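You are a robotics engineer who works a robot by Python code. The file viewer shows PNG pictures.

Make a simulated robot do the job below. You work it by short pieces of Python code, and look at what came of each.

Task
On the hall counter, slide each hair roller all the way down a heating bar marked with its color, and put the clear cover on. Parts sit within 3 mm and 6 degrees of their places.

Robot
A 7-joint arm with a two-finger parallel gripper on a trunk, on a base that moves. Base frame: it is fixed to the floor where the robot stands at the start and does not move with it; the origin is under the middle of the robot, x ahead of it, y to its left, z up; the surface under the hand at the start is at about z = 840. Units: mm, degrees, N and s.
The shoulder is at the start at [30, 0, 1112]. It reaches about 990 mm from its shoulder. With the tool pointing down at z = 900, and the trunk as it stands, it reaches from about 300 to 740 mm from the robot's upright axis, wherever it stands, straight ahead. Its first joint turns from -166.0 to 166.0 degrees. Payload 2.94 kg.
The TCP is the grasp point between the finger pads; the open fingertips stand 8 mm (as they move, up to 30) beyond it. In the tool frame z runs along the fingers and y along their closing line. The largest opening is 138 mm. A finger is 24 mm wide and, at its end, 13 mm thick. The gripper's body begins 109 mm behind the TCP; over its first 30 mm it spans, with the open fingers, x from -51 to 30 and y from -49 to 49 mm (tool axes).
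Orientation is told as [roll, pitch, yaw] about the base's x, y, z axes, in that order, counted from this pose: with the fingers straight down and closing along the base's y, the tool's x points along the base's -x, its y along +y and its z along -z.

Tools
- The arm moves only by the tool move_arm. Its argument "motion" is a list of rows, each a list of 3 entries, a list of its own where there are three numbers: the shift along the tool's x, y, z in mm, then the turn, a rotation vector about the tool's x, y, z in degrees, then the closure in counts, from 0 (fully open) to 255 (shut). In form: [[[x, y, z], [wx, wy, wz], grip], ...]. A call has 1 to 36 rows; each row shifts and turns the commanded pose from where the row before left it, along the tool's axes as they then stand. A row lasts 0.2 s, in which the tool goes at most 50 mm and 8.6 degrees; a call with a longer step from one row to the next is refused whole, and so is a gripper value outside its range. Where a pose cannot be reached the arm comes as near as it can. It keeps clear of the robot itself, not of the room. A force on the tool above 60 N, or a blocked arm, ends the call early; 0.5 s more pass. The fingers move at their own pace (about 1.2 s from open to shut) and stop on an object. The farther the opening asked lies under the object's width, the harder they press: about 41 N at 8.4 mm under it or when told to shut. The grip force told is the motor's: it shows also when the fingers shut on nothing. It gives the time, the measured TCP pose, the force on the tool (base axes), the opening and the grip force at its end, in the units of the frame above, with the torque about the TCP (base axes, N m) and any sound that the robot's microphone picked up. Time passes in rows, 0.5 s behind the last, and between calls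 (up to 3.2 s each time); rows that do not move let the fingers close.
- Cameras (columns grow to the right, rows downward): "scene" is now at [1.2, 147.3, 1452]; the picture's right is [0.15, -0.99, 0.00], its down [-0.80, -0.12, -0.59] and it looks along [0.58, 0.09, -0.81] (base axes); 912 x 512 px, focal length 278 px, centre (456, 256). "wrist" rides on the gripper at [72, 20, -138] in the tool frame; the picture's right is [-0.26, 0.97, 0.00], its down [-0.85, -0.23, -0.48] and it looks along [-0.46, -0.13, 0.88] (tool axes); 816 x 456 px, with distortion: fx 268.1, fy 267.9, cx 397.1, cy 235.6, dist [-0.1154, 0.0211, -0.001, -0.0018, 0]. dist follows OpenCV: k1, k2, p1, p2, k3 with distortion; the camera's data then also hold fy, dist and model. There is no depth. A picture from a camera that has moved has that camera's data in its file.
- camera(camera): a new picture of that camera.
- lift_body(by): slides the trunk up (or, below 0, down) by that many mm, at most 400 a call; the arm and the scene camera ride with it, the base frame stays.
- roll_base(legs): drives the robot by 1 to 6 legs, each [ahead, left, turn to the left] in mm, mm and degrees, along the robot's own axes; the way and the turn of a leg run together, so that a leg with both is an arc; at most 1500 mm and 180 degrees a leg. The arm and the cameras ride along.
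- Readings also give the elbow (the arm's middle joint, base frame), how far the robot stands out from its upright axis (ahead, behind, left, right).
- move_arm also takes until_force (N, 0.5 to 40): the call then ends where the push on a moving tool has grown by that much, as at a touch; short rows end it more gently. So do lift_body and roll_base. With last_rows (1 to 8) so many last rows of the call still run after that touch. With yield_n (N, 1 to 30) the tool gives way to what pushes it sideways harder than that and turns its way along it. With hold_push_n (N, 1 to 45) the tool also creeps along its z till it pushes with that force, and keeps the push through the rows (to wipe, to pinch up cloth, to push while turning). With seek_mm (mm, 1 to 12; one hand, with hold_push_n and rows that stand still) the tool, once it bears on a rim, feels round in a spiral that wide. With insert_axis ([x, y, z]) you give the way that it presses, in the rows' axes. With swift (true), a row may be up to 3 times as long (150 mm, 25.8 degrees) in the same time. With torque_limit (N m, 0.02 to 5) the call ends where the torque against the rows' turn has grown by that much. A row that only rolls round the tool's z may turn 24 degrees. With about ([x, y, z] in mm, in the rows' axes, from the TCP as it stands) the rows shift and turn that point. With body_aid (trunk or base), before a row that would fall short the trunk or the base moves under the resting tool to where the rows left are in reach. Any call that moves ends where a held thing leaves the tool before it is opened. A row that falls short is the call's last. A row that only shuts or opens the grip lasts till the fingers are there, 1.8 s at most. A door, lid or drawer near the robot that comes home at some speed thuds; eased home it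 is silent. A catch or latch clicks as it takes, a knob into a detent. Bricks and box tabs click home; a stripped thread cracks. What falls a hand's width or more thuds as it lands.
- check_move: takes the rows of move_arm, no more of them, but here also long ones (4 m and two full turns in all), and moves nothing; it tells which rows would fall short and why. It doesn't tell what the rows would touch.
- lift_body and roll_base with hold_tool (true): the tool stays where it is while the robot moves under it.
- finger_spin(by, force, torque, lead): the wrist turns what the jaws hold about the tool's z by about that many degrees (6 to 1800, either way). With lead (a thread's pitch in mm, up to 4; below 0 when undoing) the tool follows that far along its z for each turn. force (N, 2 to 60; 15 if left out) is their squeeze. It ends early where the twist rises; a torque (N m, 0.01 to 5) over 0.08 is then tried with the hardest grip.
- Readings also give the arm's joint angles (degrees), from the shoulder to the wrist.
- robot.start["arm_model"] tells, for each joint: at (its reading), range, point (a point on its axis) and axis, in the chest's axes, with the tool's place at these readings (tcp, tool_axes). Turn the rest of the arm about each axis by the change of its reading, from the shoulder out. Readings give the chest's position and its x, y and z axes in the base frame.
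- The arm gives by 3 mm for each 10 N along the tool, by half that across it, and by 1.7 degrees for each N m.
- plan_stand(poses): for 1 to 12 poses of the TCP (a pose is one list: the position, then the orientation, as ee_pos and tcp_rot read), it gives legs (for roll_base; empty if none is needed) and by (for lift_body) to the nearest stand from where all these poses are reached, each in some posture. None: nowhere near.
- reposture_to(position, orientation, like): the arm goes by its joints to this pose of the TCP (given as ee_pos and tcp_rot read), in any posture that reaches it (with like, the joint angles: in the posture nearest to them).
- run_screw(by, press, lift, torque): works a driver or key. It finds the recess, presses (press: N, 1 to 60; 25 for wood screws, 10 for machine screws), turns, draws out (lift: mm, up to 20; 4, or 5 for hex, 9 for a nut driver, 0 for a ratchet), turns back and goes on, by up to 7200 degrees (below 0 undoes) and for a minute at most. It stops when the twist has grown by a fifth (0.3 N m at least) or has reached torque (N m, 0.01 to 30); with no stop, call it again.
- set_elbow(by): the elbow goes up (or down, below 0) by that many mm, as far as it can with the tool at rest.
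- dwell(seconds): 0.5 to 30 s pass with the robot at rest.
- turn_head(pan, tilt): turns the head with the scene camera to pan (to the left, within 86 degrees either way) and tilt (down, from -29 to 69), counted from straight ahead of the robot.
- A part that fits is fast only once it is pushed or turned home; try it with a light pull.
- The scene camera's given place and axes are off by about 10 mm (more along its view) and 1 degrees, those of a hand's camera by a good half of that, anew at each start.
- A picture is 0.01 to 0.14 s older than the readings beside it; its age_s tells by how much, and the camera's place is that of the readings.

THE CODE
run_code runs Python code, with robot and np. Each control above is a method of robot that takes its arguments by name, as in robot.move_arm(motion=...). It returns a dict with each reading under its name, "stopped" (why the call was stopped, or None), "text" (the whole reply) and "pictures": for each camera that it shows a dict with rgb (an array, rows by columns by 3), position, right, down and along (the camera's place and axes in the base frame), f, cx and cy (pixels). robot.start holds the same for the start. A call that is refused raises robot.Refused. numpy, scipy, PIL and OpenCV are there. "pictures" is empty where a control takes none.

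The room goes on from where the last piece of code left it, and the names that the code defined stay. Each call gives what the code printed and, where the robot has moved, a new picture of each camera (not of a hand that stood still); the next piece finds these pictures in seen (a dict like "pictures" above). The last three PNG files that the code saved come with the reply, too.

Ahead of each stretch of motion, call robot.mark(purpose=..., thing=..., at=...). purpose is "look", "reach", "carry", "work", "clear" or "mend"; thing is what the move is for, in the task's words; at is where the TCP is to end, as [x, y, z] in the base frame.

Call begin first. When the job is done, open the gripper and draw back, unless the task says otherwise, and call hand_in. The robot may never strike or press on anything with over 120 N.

Request:
begin()

```text
The code runs in /workdir/runs/start0.
clock: 0.0
ee_pos: [430.1, 47.2, 1155.5]
tcp_rot: [0.0, 0.0, 0.0]
wrist_force: [0.6, -0.1, -0.2]
moment: [0.01, -0.05, -0.02]
grip_width: 137.9
grasp_force: 0.1
joint angles: [-21.1, 3.2, -14.9, 99.5, 0.8, 77.4, 6.1]
elbow: [84.7, 12.5, 1470.1]
trunk travel left (down, up): [-332.0, 121.0]
robot x, y, heading: [0.2, -0.0, 0.1]
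stands out: [481.0, 283.0, 283.0, 283.0]
chest position: [0.1, 0.0, 1111.9]
chest axes: [[1.0, 0.0, 0.0], [0.0, 1.0, 0.0], [0.0, 0.0, 1.0]]
head pan, tilt: [8.7, 53.9]
at 0 s; pictures: scene, wrist
```

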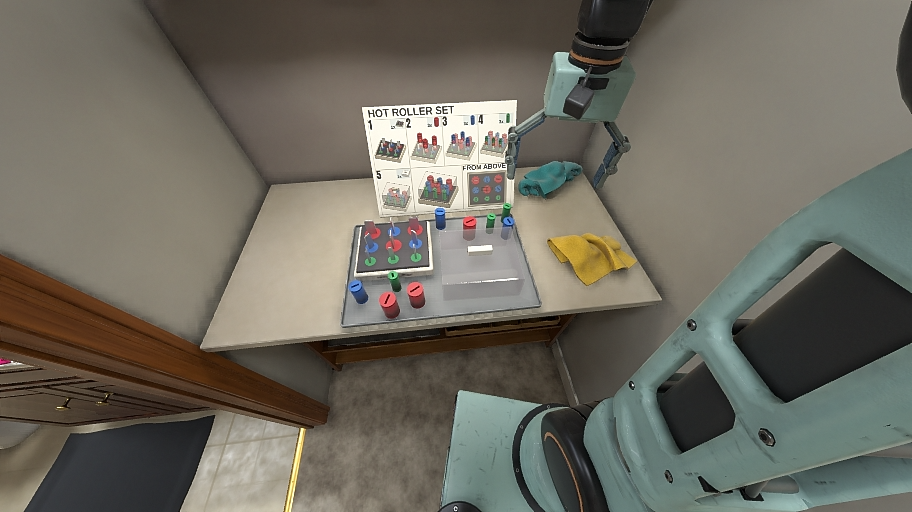

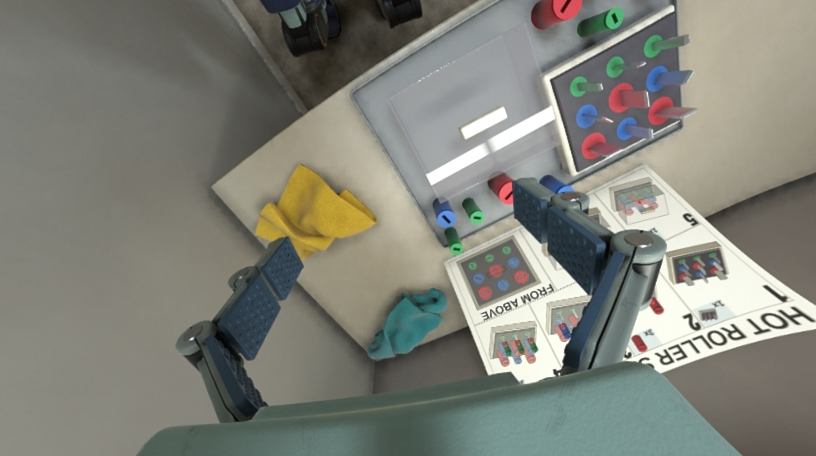

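```python
from PIL import Image
import cv2, os
print(os.getcwd(), os.listdir('.'))
S=robot.start
print({k:(v if k not in('pictures',) else None) for k,v in S.items()})
for c,p in S['pictures'].items():
    print(c,{k:(v if k!='rgb' else v.shape) for k,v in p.items()})
def crop(p,x0,y0,x1,y1,s,name):
    im=p['rgb'] if isinstance(p,dict) else p
    c=cv2.resize(np.ascontiguousarray(im[y0:y1,x0:x1]),None,fx=s,fy=s,interpolation=cv2.INTER_CUBIC)
    Image.fromarray(c).save(name)
sc=S['pictures']['scene']; wr=S['pictures']['wrist']
crop(sc,350,90,530,225,7,'a.png')
crop(sc,330,195,550,335,6,'b.png')
crop(wr,400,0,720,270,4,'c.png')
```

```text
/workdir/runs/start0 ['now.json', '.link', '.new', '.mark', '.shown', 'printed.txt', 'pics']
{'stopped': None, 'text': 'clock: 0.0\nee_pos: [430.1, 47.2, 1155.5]\ntcp_rot: [0.0, 0.0, 0.0]\nwrist_force: [0.6, -0.1, -0.2]\nmoment: [0.01, -0.05, -0.02]\ngrip_width: 137.9\ngrasp_force: 0.1\njoint angles: [-21.1, 3.2, -14.9, 99.5, 0.8, 77.4, 6.1]\nelbow: [84.7, 12.5, 1470.1]\ntrunk travel left (down, up): [-332.0, 121.0]\nrobot x, y, heading: [0.2, -0.0, 0.1]\nstands out: [481.0, 283.0, 283.0, 283.0]\nchest position: [0.1, 0.0, 1111.9]\nchest axes: [[1.0, 0.0, 0.0], [0.0, 1.0, 0.0], [0.0, 0.0, 1.0]]\nhead pan, tilt: [8.7, 53.9]', 'clock': 0.0, 'ee_pos': [430.1, 47.2, 1155.5], 'tcp_rot': [0.0, 0.0, 0.0], 'wrist_force': [0.6, -0.1, -0.2], 'moment': [0.01, -0.05, -0.02], 'grip_width': 137.9, 'grasp_force': 0.1, 'joint angles': [-21.1, 3.2, -14.9, 99.5, 0.8, 77.4, 6.1], 'elbow': [84.7, 12.5, 1470.1], 'trunk travel left (down, up)': [-332.0, 121.0], 'robot x, y, heading': [0.2, -0.0, 0.1], 'stands out': [481.0, 283.0, 283.0, 283.0], 'chest position': [0.1, 0.0, 1111.9], 'chest axes': [[1.0, 0.0, 0.0], [0.0, 1.0, 0.0], [0.0, 0.0, 1.0]], 'head pan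, tilt': [8.7, 53.9], 'pictures': None, 'arm_model': {'at': [-21.15, 3.19, -14.92, 99.5, 0.8, 77.37, 6.05], 'range': [[-164.0, 164.0], [-84.0, 118.0], [-147.0, 147.0], [2.0, 147.0], [-164.0, 164.0], [-115.0, 115.0], [-172.0, 172.0]], 'point': [[30.0, 0.0, -140.0], [30.0, 0.0, 0.0], [35.6, 2.2, 107.8], [82.7, 10.9, 357.6], [198.7, 23.8, 366.6], [429.7, 48.3, 314.7], [429.7, 48.3, 244.7]], 'axis': [[0.0, 0.0, -1.0], [-0.3608, 0.9326, 0.0], [0.0519, 0.0201, 0.9984], [-0.1088, 0.994, -0.0143], [0.9705, 0.1031, -0.2179], [-0.1058, 0.9944, -0.0007], [0.0007, -0.0006, -1.0]], 'slides': [False, False, False, False, False, False, False], 'tcp': [429.9, 48.1, 42.7], 'tool_axes': [[-1.0, -0.0004, -0.0007], [-0.0004, 1.0, -0.0006], [0.0007, -0.0006, -1.0]]}}
scene {'position': array([1.200e+00, 1.473e+02, 1.452e+03]), 'right': array([ 0.1505, -0.9886,  0.    ]), 'down': array([-0.7992, -0.1217, -0.5886]), 'along': array([ 0.5819,  0.0886, -0.8084]), 'f': 278.4, 'cx': 456.0, 'cy': 256.0, 'age_s': 0.043, 'rgb': (512, 912, 3)}
wrist {'position': array([ 357.7,   68.8, 1292. ]), 'right': array([ 2.610e-01,  9.654e-01, -4.000e-04]), 'down': array([ 0.8486, -0.2292,  0.4769]), 'along': array([ 0.4603, -0.1248, -0.879 ]), 'f': 268.1, 'cx': 397.1, 'cy': 235.6, 'fy': 267.9, 'dist': array([-0.1154,  0.0211, -0.001 , -0.0018,  0.    ]), 'model': 'radial', 'age_s': 0.016, 'rgb': (456, 816, 3)}
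at 0 s; pictures: a.png, b.png, c.png
```

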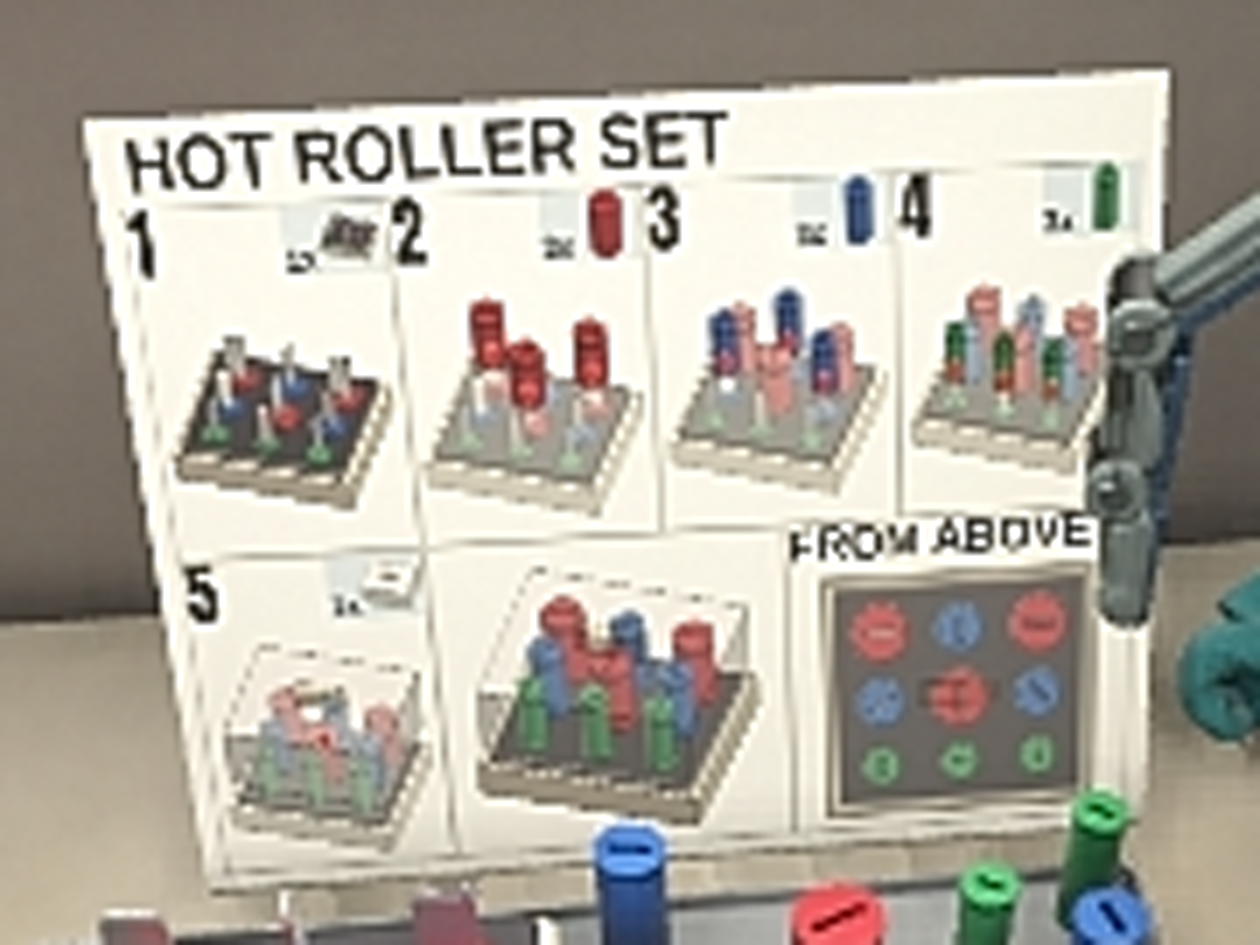

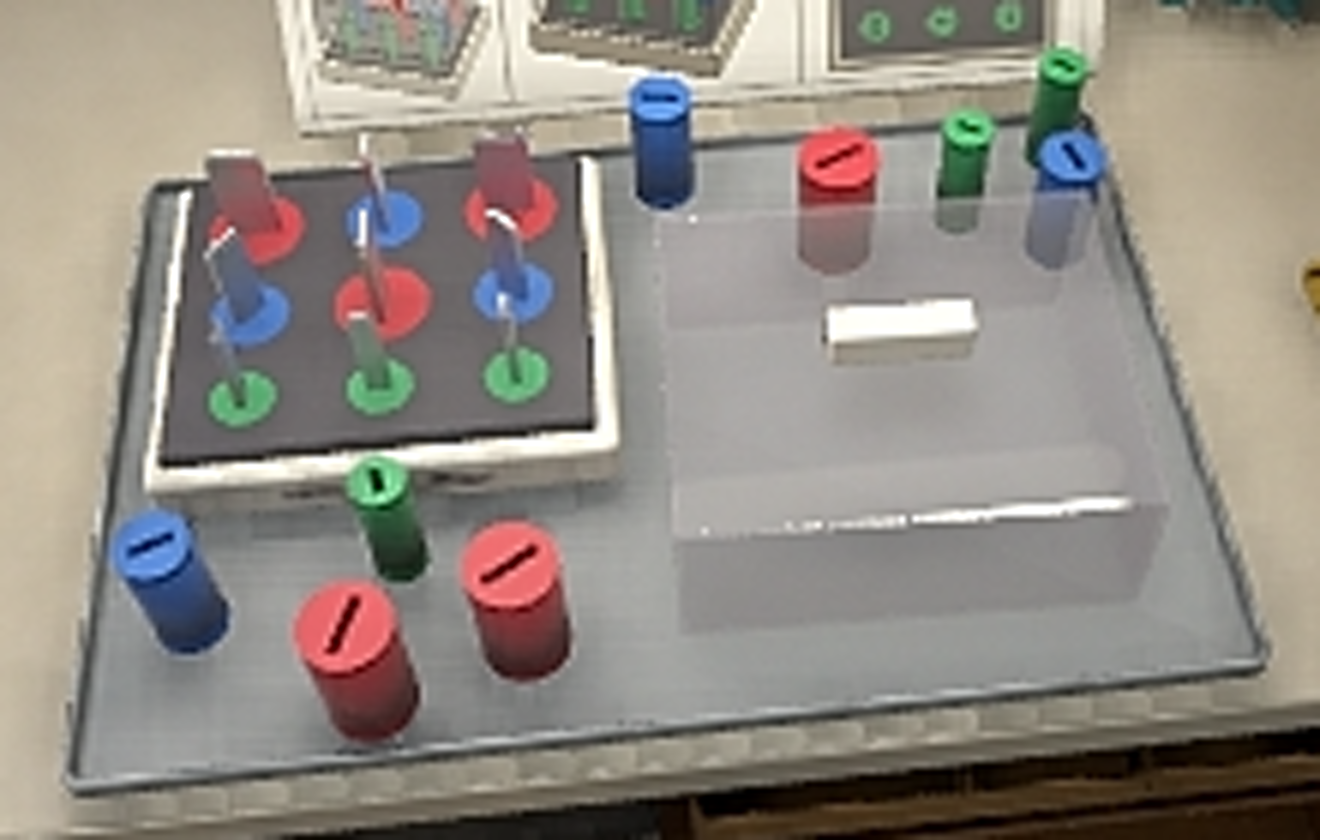

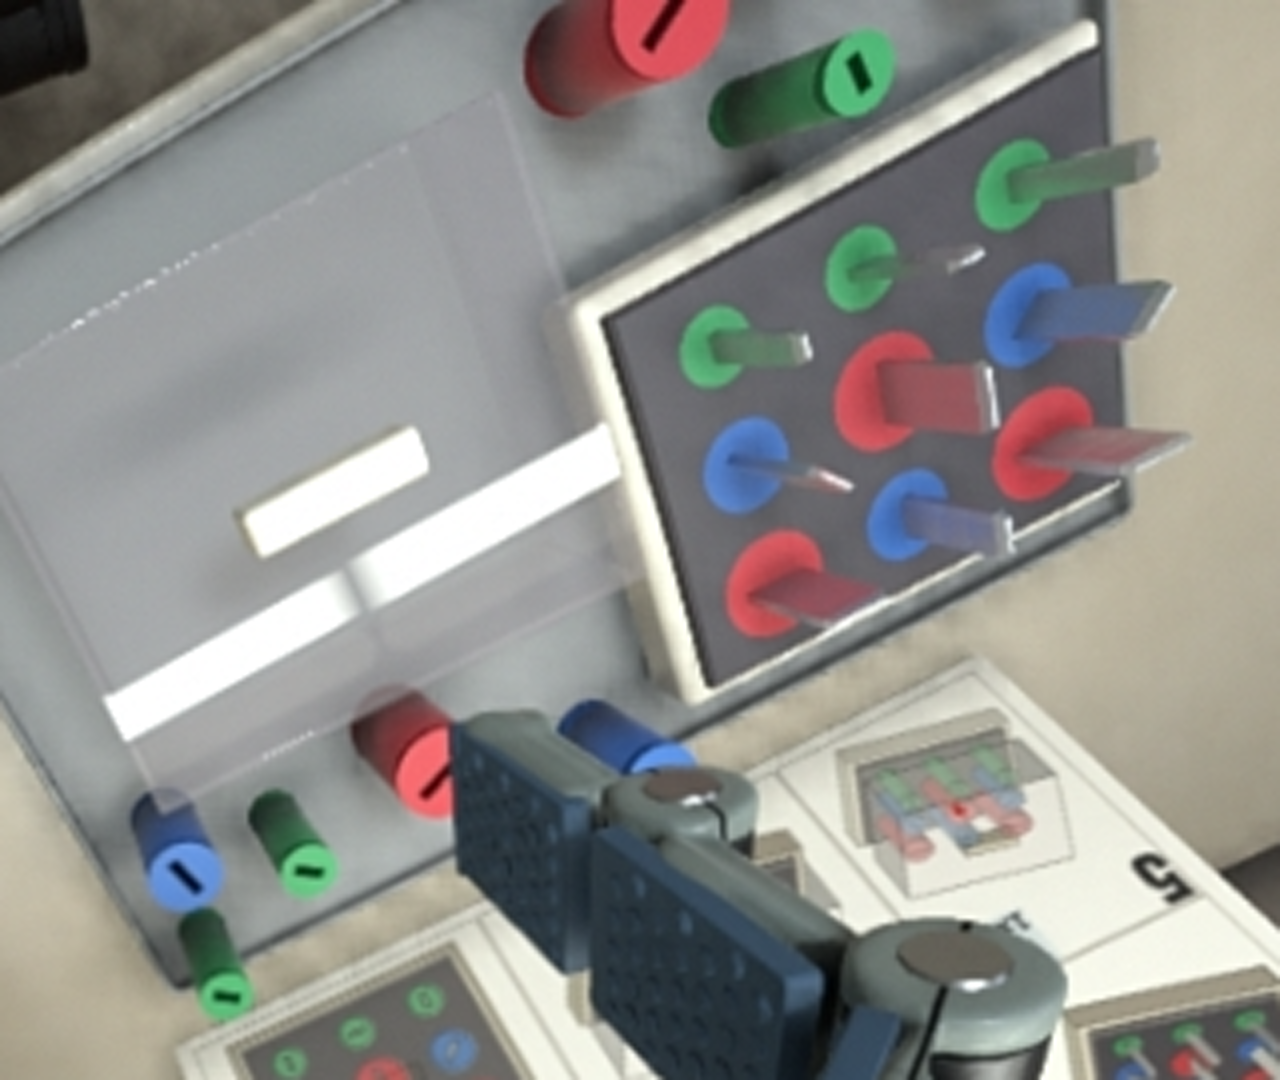

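```python
from scipy.spatial.transform import Rotation as Rot
from scipy.optimize import least_squares
np.set_printoptions(precision=2,suppress=True,linewidth=160)
def camR(p):
    R=np.array([p['right'],p['down'],p['along']],float).T
    u,s,vt=np.linalg.svd(R); return u@vt
def Kd(p):
    K=np.array([[p['f'],0,p['cx']],[0,p.get('fy',p['f']),p['cy']],[0,0,1.]])
    return K,np.array(p.get('dist',np.zeros(5)),float)
def ray(p,uv):
    K,d=Kd(p)
    uv=np.array(uv,float).reshape(-1,1,2)
    n=cv2.undistortPointsIter(uv,K,d,None,None,(cv2.TERM_CRITERIA_COUNT|cv2.TERM_CRITERIA_EPS,100,1e-9)).reshape(-1,2)
    v=np.c_[n,np.ones(len(n))]@camR(p).T
    return np.squeeze(v/np.linalg.norm(v,axis=1,keepdims=True))
def proj(p,X):
    K,d=Kd(p); X=np.array(X,float); sh=X.shape[:-1]
    c=(X.reshape(-1,3)-p['position'])@camR(p)
    x=c[:,0]/c[:,2]; y=c[:,1]/c[:,2]; r2=x*x+y*y
    k=1+d[0]*r2+d[1]*r2*r2+d[4]*r2**3
    xd=x*k+2*d[2]*x*y+d[3]*(r2+2*x*x); yd=y*k+d[2]*(r2+2*y*y)+2*d[3]*x*y
    return np.c_[K[0,0]*xd+K[0,2],K[1,1]*yd+K[1,2]].reshape(sh+(2,))
def onz(p,uv,z):
    v=ray(p,uv); t=(z-p['position'][2])/v[...,2]
    return p['position']+v*np.asarray(t)[...,None]
def tri(obs):
    A=np.zeros((3,3));b=np.zeros(3)
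    for p,uv in obs:
        v=ray(p,uv);M=np.eye(3)-np.outer(v,v);A+=M;b+=M@p['position']
    X=np.linalg.solve(A,b)
    return X,[np.round(proj(p,X)-uv,1) for p,uv in obs]
def B(x,y): return np.array([330+(x+.5)/6-.5,195+(y+.5)/6-.5])
def C(x,y): return np.array([400+(x+.5)/4-.5,(y+.5)/4-.5])
pairs={'g_near':((378,480),(858,72)),'r2':((510,563),(668,18)),'b_far':((1072,156),(186,877)),'g2':((968,128),(309,871)),'g3':((1063,67),(226,997)),
'dG1':((242,398),(1015,184)),'dG2':((380,386),(862,268)),'dG3':((517,375),(717,346)),'dB1':((251,314),(1030,315)),'dR2':((383,302),(886,391)),'dB3':((514,291),(747,465)),
'dR1':((258,230),(1043,444)),'dB2':((385,218),(909,515)),'dR3':((511,208),(776,583)),'handle':((902,320),(335,492))}
for k,(a,b) in pairs.items():
    print(k,*tri([(sc,B(*a)),(wr,C(*b))]))
```

```text
g_near [326.83 352.47 904.08] [array([-2.4, -2.6]), array([-6.9, -1.4])]
r2 [300.26 294.14 899.21] [array([-2.6, -2.3]), array([-6.5, -1.1])]
b_far [558.71  91.34 882.57] [array([-2.5, -1.6]), array([-4.9, -1. ])]
g2 [564.17 140.81 889.94] [array([-2.4, -2.1]), array([-5.2, -1.7])]
g3 [622.28  98.13 879.73] [array([-2.5, -1.9]), array([-4.9, -1.5])]
dG1 [369.68 427.03 884.28] [array([-2.1, -2.7]), array([-6.5, -1.7])]
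dG2 [385.34 372.67 882.59] [array([-2.2, -2.6]), array([-6.1, -1.9])]
dG3 [400.71 317.97 880.99] [array([-2.4, -2.6]), array([-6.2, -2. ])]
dB1 [412.97 437.53 885.39] [array([-2. , -2.8]), array([-6.3, -2.1])]
dR2 [428.5  383.34 884.14] [array([-2. , -2.7]), array([-5.8, -2.2])]
dB3 [444.32 329.19 882.31] [array([-2.1, -2.6]), array([-5.8, -2.2])]
dR1 [460.03 450.   885.33] [array([-1.8, -2.8]), array([-5.9, -2.5])]
dB2 [475.58 395.7  885.1 ] [array([-1.9, -2.8]), array([-5.6, -2.5])]
dR3 [490.73 341.3  883.98] [array([-1.9, -2.7]), array([-5.5, -2.5])]
handle [413.06 159.38 931.17] [array([-2.9, -2. ]), array([-6.5, -1.3])]
at 0 s; pictures: none, as the robot has not moved
```

```python
def snap(cam,n=4):
    ims=[];rs=[]
    for i in range(n):
        r=robot.camera(camera=cam); p=r['pictures'][cam]; ims.append(p['rgb'].astype(np.float32)); rs.append(r)
    q=dict(p); q['f32']=np.mean(ims,0); q['rgb']=np.clip(q['f32']+.5,0,255).astype(np.uint8); q['sd']=float(np.std(ims,0).mean())
    return q,rs
w0,rs=snap('wrist',4)
print(rs[0]['text']); print([r['pictures']['wrist']['position'] for r in rs],w0['sd'])
s0,rs=snap('scene',4)
print(rs[-1]['text']); print([r['pictures']['scene']['position'] for r in rs],s0['sd'])
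crop(w0,530,0,710,190,7,'a.png')
crop(s0,335,205,445,330,10,'b.png')
crop(s0,425,190,545,315,10,'c.png')
```

```text
taken
[array([ 357.7,   68.8, 1292. ]), array([ 357.7,   68.8, 1292. ]), array([ 357.7,   68.8, 1292. ]), array([ 357.7,   68.8, 1292. ])] 7.978896141052246
taken
[array([   1.2,  147.3, 1452. ]), array([   1.2,  147.3, 1452. ]), array([   1.2,  147.3, 1452. ]), array([   1.2,  147.3, 1452. ])] 0.6001673340797424
at 0 s; pictures: a.png, b.png, c.png
```

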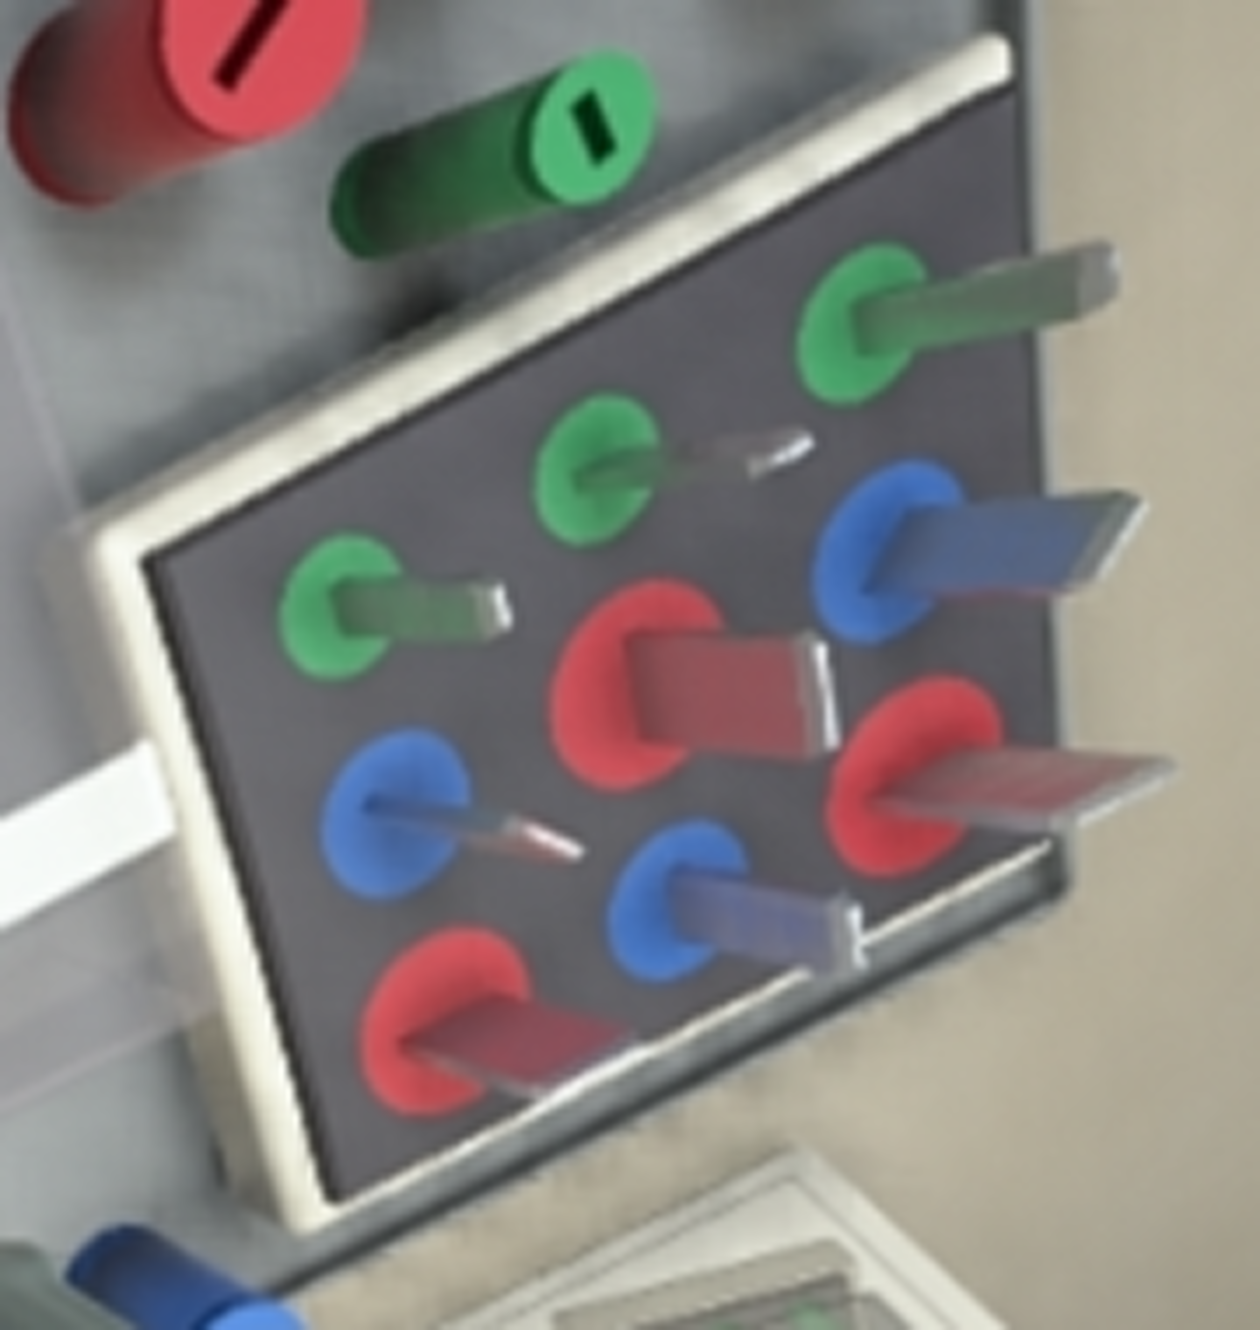

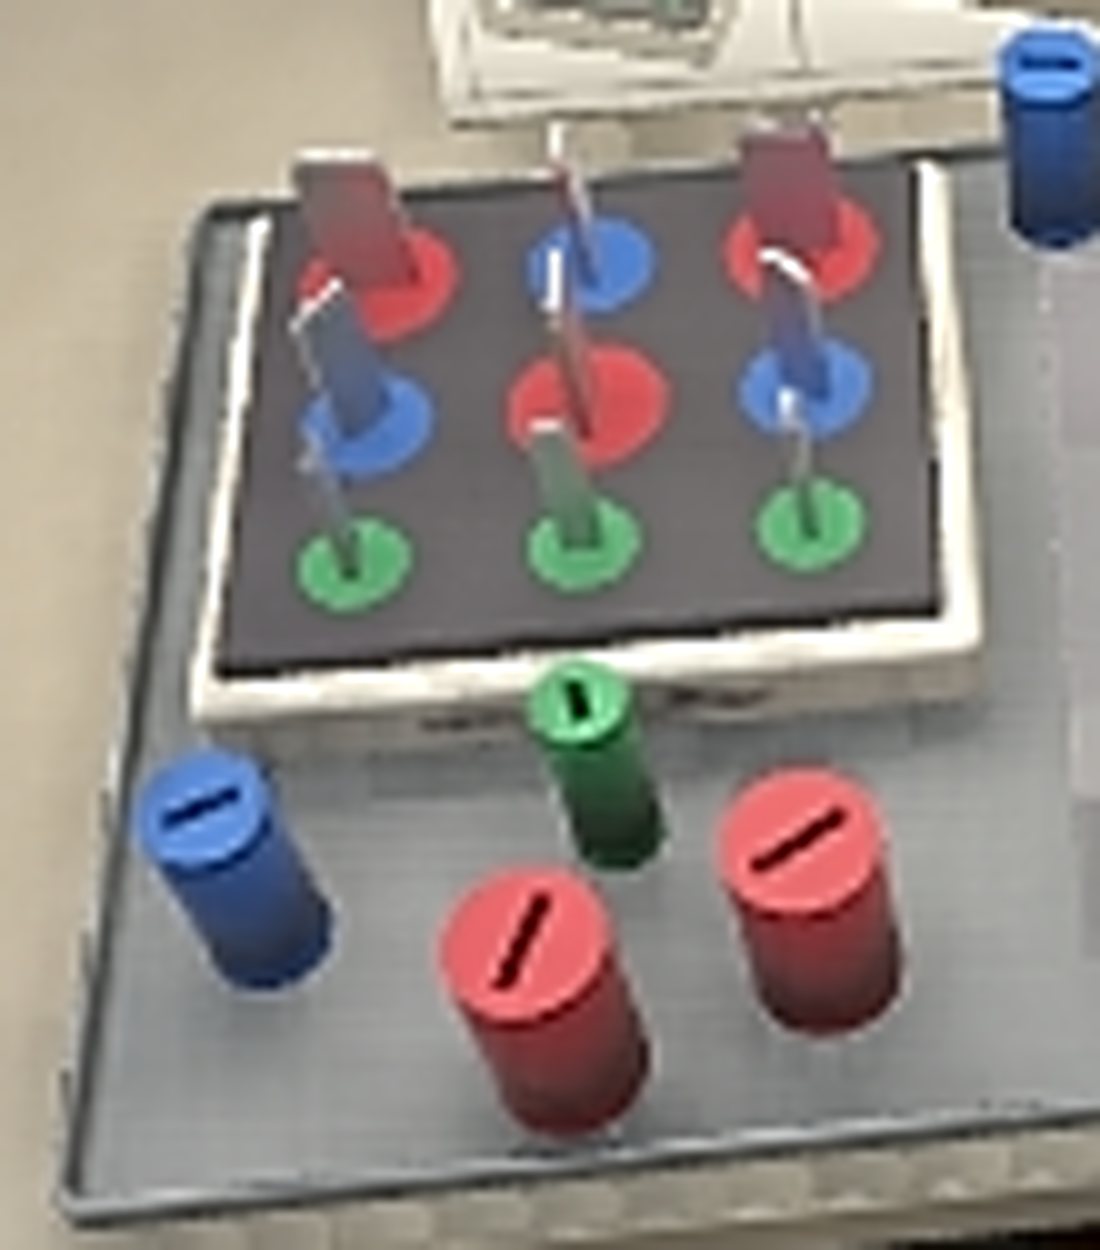

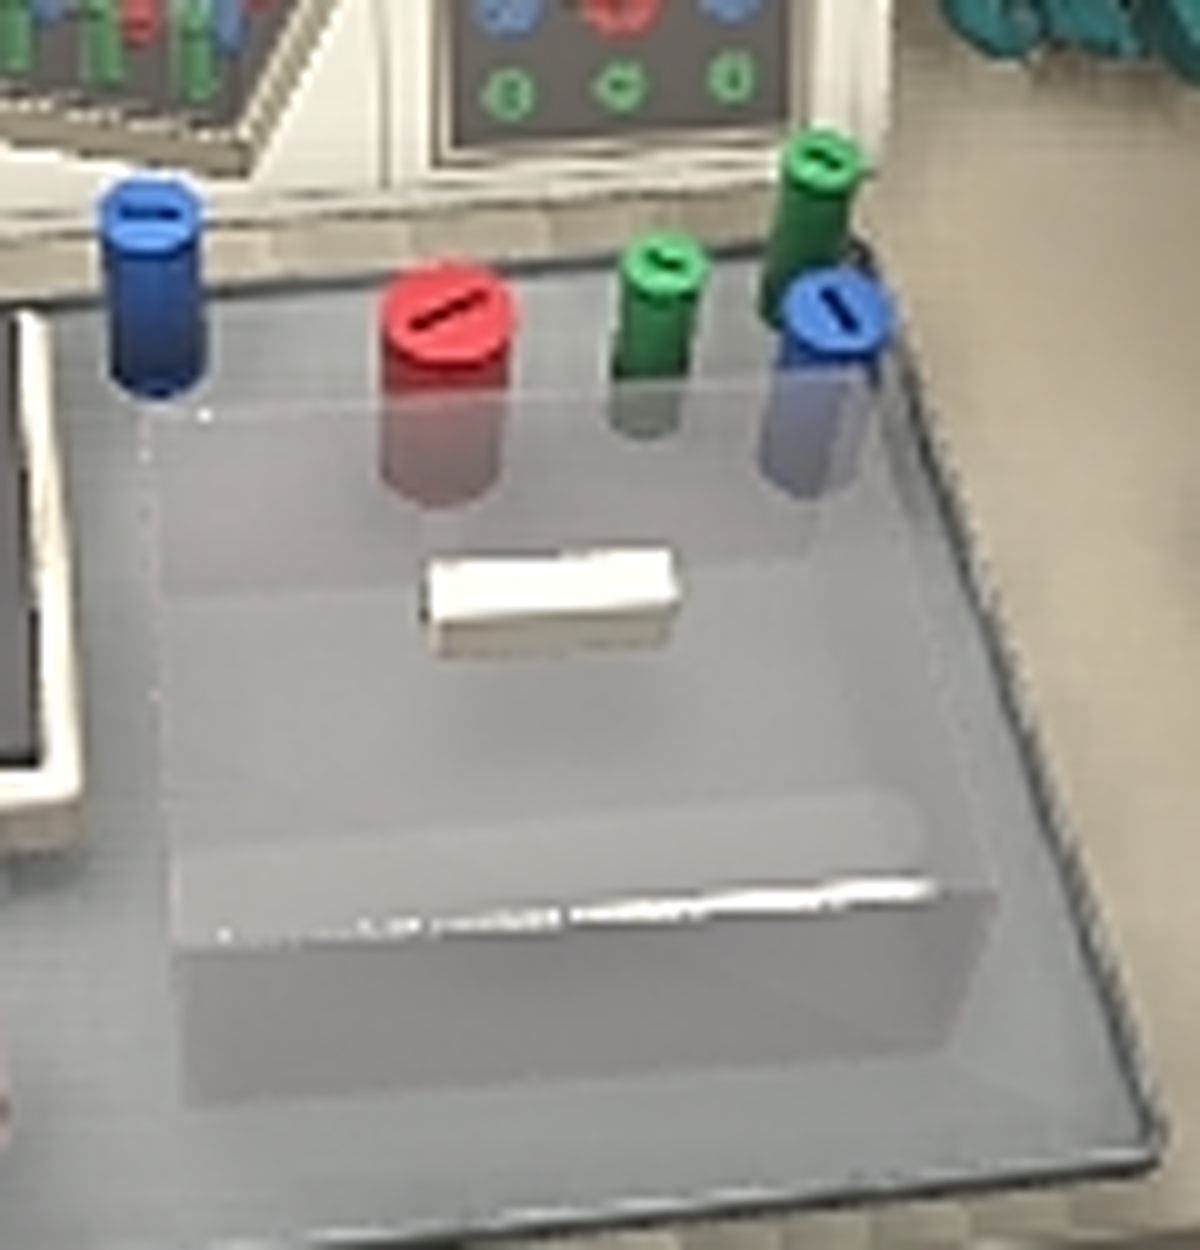

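```python
def adj(p,d):
    q=dict(p); R=Rot.from_rotvec(np.radians(d[3:6])).as_matrix()@camR(p)
    q['position']=p['position']+d[:3]; q['right'],q['down'],q['along']=R.T; return q
names=list(pairs)
def res(x):
    a=adj(sc,x[:6]); b=adj(wr,x[6:12]); zd,zr=x[12:14]; r=[x[:3]/7,x[3:6]/.7,x[6:9]/3.5,x[9:12]/.4]
    for i,k in enumerate(names):
        X=x[14+3*i:17+3*i]
        r+= [(proj(a,X)-B(*pairs[k][0]))/.3,(proj(b,X)-C(*pairs[k][1]))/.4]
        if k[0]=='d': r.append([(X[2]-zd)/.1])
        elif k!='handle': r.append([(X[2]-zr)/.3])
    return np.concatenate(r)
x0=np.r_[np.zeros(12),880,900,np.concatenate([tri([(sc,B(*a)),(wr,C(*b))])[0] for a,b in pairs.values()])]
o=least_squares(res,x0); print(o.cost,o.x[:14])
for i,k in enumerate(names): print(k,o.x[14+3*i:17+3*i])
sa=adj(s0,o.x[:6]); wa=adj(w0,o.x[6:12]); zd,zr=o.x[12:14]
def B2(x,y): return np.array([335+(x+.5)/10-.5,205+(y+.5)/10-.5])
def C2(x,y): return np.array([425+(x+.5)/10-.5,190+(y+.5)/10-.5])
sl={'bN':(B2(163,821),B2(240,795)),'rA':(B2(500,990),B2(546,895)),'rB':(B2(754,868),B2(845,814)),'gN':(B2(580,720),B2(574,683)),
'bM':(C2(120,212),C2(181,214)),'rC':(C2(410,328),C2(488,295)),'gM':(C2(647,256),C2(682,268)),'gF':(C2(806,152),C2(840,164)),'bF':(C2(825,288),C2(853,330))}
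for k,(a,b) in sl.items():
    A=onz(sa,a,zr);Bb=onz(sa,b,zr); d=Bb-A
    print(k,(A+Bb)/2,np.linalg.norm(d).round(1),(np.degrees(np.arctan2(d[1],d[0]))%180).round(1))
for k,uv in {'tray':B(72,790),'tray2':B(1265,660),'tray3':B(1085,118),'tray4':B(150,185),'cardL':B(303,135),'cardR':C2(885,172),'cnt':(200,348),'cnt2':(661,298),'cnt3':(271,184),'cnt4':(583,166)}.items(): print(k,onz(sa,uv,842))
print('card top L',tri([(sa,(362,107)),(wa,(816,321))]))
# card top corners along rays
for uv in [(362,107),(517,100)]:
    print([onz(sa,uv,z).round() for z in (1040,1060,1080,1100)])
```

```text
5.144017652085353 [  4.42   6.89   5.62  -0.17  -0.49   0.38  -1.11  -1.72  -1.4   -0.11   0.05   0.04 889.42 909.25]
g_near [329.25 353.6  909.36]
r2 [302.91 293.19 909.14]
b_far [547.18  94.61 909.26]
g2 [557.16 142.46 909.26]
g3 [605.69 101.31 909.22]
dG1 [371.8  428.03 889.42]
dG2 [387.2  373.06 889.41]
dG3 [402.26 318.26 889.42]
dB1 [415.29 439.67 889.42]
dR2 [430.54 384.82 889.42]
dB3 [445.84 330.13 889.42]
dR1 [462.35 452.3  889.41]
dB2 [477.95 398.07 889.42]
dR3 [492.73 343.28 889.42]
handle [412.36 160.32 946.13]
bN [288.32 429.52 909.25] 17.4 122.3
rA [267.17 347.26 909.25] 24.3 173.1
rB [301.64 293.52 909.25] 23.8 135.0
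gN [329.59 353.88 909.25] 10.6 24.3
bM [554.13 285.29 909.25] 17.0 96.6
rC [530.2  198.34 909.25] 24.8 128.9
gM [558.23 142.36 909.25] 10.3 72.9
gF [606.56 101.39 909.25] 10.3 71.0
bF [548.16  94.2  909.25] 16.7 29.5
tray [214.02 452.76 842.  ]
tray2 [343.51  -3.31 842.  ]
tray3 [642.18  82.02 842.  ]
tray4 [519.96 540.24 842.  ]
cardL [565.46 476.1  842.  ]
cardR [677.01  75.17 842.  ]
cnt [116.97 740.01 842.  ]
cnt2 [ 409.56 -299.8   842.  ]
cnt3 [655.56 889.6  842.  ]
cnt4 [ 931.34 -167.91  842.  ]
card top L (array([ 724.86,  523.71, 1089.33]), [array([0.2, 1.4]), array([4.3, 2.8])])
[array([ 829.,  577., 1040.]), array([ 790.,  557., 1060.]), array([ 750.,  536., 1080.]), array([ 711.,  516., 1100.])]
[array([ 955.,  106., 1040.]), array([ 910.,  108., 1060.]), array([ 864.,  111., 1080.]), array([ 819.,  113., 1100.])]
at 0 s; pictures: none, as the robot has not moved
```

```python
R0=np.diag([-1.,1,-1])
def Rt(rpy): return Rot.from_euler('xyz',rpy,degrees=True).as_matrix()@R0
def rpy_of(R): return Rot.from_matrix(R@R0).as_euler('xyz',degrees=True)
class St: pass
st=St(); st.p=np.array(S['ee_pos'],float); st.R=Rt(S['tcp_rot']); st.g=0.; st.last=S
LOG=[]
def brief(r):
    print('t',r['clock'],'pos',r['ee_pos'],'rot',r['tcp_rot'],'F',r['wrist_force'],'M',r['moment'],'w',r['grip_width'],'gf',r['grasp_force'],'stop',r['stopped'])
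    print('   cmd',st.p,rpy_of(st.R),'q',r['joint angles'],'chest',r['chest position'])
    known=('clock','ee_pos','tcp_rot','wrist_force','moment','grip_width','grasp_force','joint angles','elbow','trunk travel','robot x','stands out','chest','head pan')
    for l in r['text'].split('\n'):
        if not l.startswith(known): print('   >>',l)
def rows_from(poses):
    p,R=st.p.copy(),st.R.copy(); rows=[]
    for q,Q,g in poses:
        rows.append([[round(float(v),3) for v in R.T@(q-p)],[round(float(v),3) for v in np.degrees(Rot.from_matrix(R.T@Q).as_rotvec())],int(round(g))]); p,R=q,Q
    return rows
def curve(pts,rad=30):
    pts=[np.array(p,float) for p in pts]; out=[pts[0]]
    for i in range(1,len(pts)-1):
        a,b,c=pts[i-1:i+2]; la,lc=np.linalg.norm(b-a),np.linalg.norm(c-b)
        rr=rad[i-1] if hasattr(rad,'__len__') else (rad,rad)
        ra=min(rr[0],la*(1 if i==1 else .5)); rc=min(rr[1],lc*(1 if i==len(pts)-2 else .5))
        A=b+(a-b)/la*ra; Cc=b+(c-b)/lc*rc
        for t in np.linspace(0,1,25): out.append((1-t)**2*A+2*t*(1-t)*b+t*t*Cc)
    out.append(pts[-1]); out=np.array(out)
    s=np.r_[0,np.cumsum(np.linalg.norm(np.diff(out,axis=0),axis=1))]
    return out,s
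def sm(u): u=np.clip(u,0,1); return u*u*(3-2*u)
def plan(pts,rpy=None,g=None,step=36,rad=30,rot_span=(0,1),g_span=(0,.8),nmin=3):
    out,s=curve([st.p]+list(pts),rad); L=max(s[-1],1e-6)
    Q=st.R if rpy is None else Rt(rpy); rv=Rot.from_matrix(Q@st.R.T).as_rotvec(); g=st.g if g is None else g
    for n in range(nmin,37):
        poses=[]
        for k in range(1,n+1):
            u=.5-.5*np.cos(np.pi*k/n); q=np.array([np.interp(u*L,s,out[:,j]) for j in range(3)])
            a=np.clip((u-rot_span[0])/(rot_span[1]-rot_span[0]),0,1); a=a if rot_span==(0,1) else sm(a)
            b=np.clip((u-g_span[0])/(g_span[1]-g_span[0]),0,1)
            poses.append((q,Rot.from_rotvec(rv*a).as_matrix()@st.R,st.g+(g-st.g)*b))
        rows=rows_from(poses)
        if max(np.linalg.norm(r[0]) for r in rows)<=step and max(np.linalg.norm(r[1]) for r in rows)<=8.0: return poses
    raise Exception('too long')
def run(poses,**kw):
    rows=rows_from(poses); r=robot.move_arm(motion=rows,**kw)
    st.p,st.R,st.g=poses[-1][0].copy(),poses[-1][1].copy(),poses[-1][2]; st.last=r
    LOG.append((st.p.copy(),st.R.copy(),r)); brief(r); return r
P=plan([[530,198,1040],[530,198,978]],[0,0,39],144,rad=[(120,55)])
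print(len(P),robot.check_move(motion=rows_from(P))['text'])
robot.mark(purpose='reach',thing='red hair roller',at=[530,198,910])
r=run(P)
print({k:v for k,v in r['pictures']['wrist'].items() if k!='rgb'} if r['pictures'] else None)
```

```text
12 every row is in reach
t 2.8 pos [529.2, 199.2, 976.1] rot [-0.2, 0.2, 39.2] F [0.8, 0.0, -0.2] M [0.0, -0.02, -0.02] w 59.9 gf 0.0 stop None
   cmd [530. 198. 978.] [ 0.  0. 39.] q [-24.2, 32.2, -3.3, 88.7, 1.8, 59.2, -18.7] chest [0.0, 0.0, 1111.9]
   >> joints allow a turn about the tool's z of: [230.0, -190.0]
None
at 3 s; pictures: scene, wrist
```

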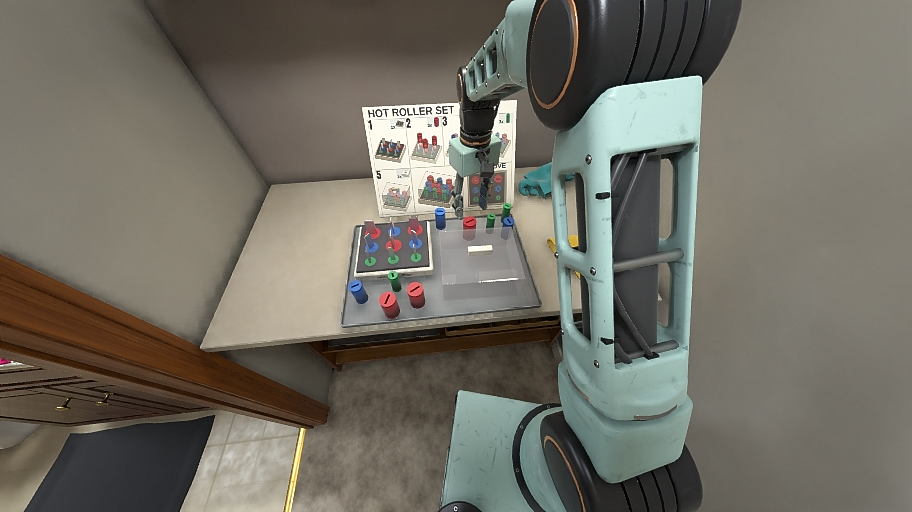

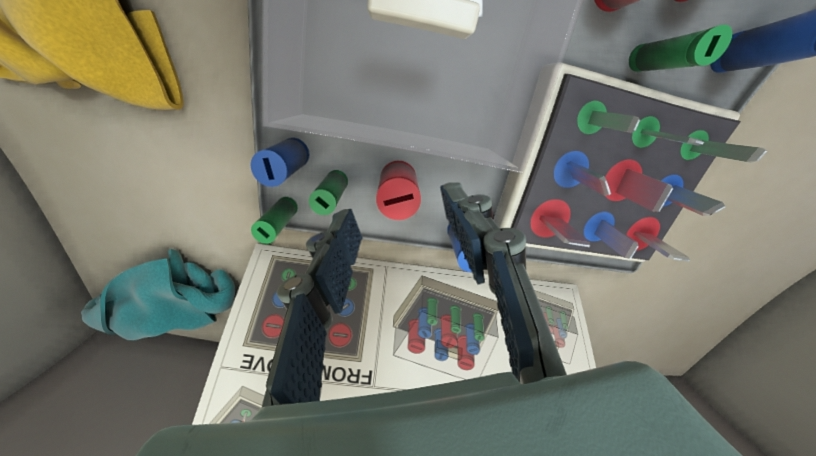

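```python
w1,_=snap('wrist',4)
def rel(p,r):
    R=Rt(r['tcp_rot']); return R.T@(p['position']-np.array(r['ee_pos'])), R.T@camR(p)
AM=S['arm_model']
def fk(r):
    T=np.eye(4)
    for a0,a,pt,ax in zip(AM['at'],r['joint angles'],AM['point'],AM['axis']):
        ax=np.array(ax)/np.linalg.norm(ax); R=Rot.from_rotvec(ax*np.radians(a-a0)).as_matrix(); M=np.eye(4); M[:3,:3]=R; M[:3,3]=np.array(pt)-R@pt; T=T@M
    return T[:3,:3]@AM['tcp']+T[:3,3]+r['chest position'], rpy_of(T[:3,:3]@np.array(AM['tool_axes']).T)
with np.printoptions(precision=4):
    for p,rr in ((w0,S),(w1,r),(seen['wrist'],r)):
        t,R=rel(p,rr); print(p['position'],t,Rot.from_matrix(R).as_euler('ZXZ',degrees=True),fk(rr))
crop(w1,500,10,790,280,4.5,'a.png')
crop(w1,235,120,535,320,4.5,'b.png')
```

```text
[ 357.7   68.8 1292. ] [  72.4   21.6 -136.5] [-74.8297  28.4823 179.9517] (array([ 429.8907,   47.8773, 1154.5299]), array([-0.0401, -0.0006, -0.0571]))
[ 461.4  168.6 1113.7] [  72.3612   18.6587 -137.4142] [ -74.8787   28.6513 -179.8706] (array([530.0548, 199.4065, 976.1896]), array([-0.1848,  0.1193, 39.1786]))
[ 461.4  168.6 1113.7] [  72.3612   18.6587 -137.4142] [ -74.8787   28.6513 -179.8706] (array([530.0548, 199.4065, 976.1896]), array([-0.1848,  0.1193, 39.1786]))
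at 3 s; pictures: a.png, b.png
```

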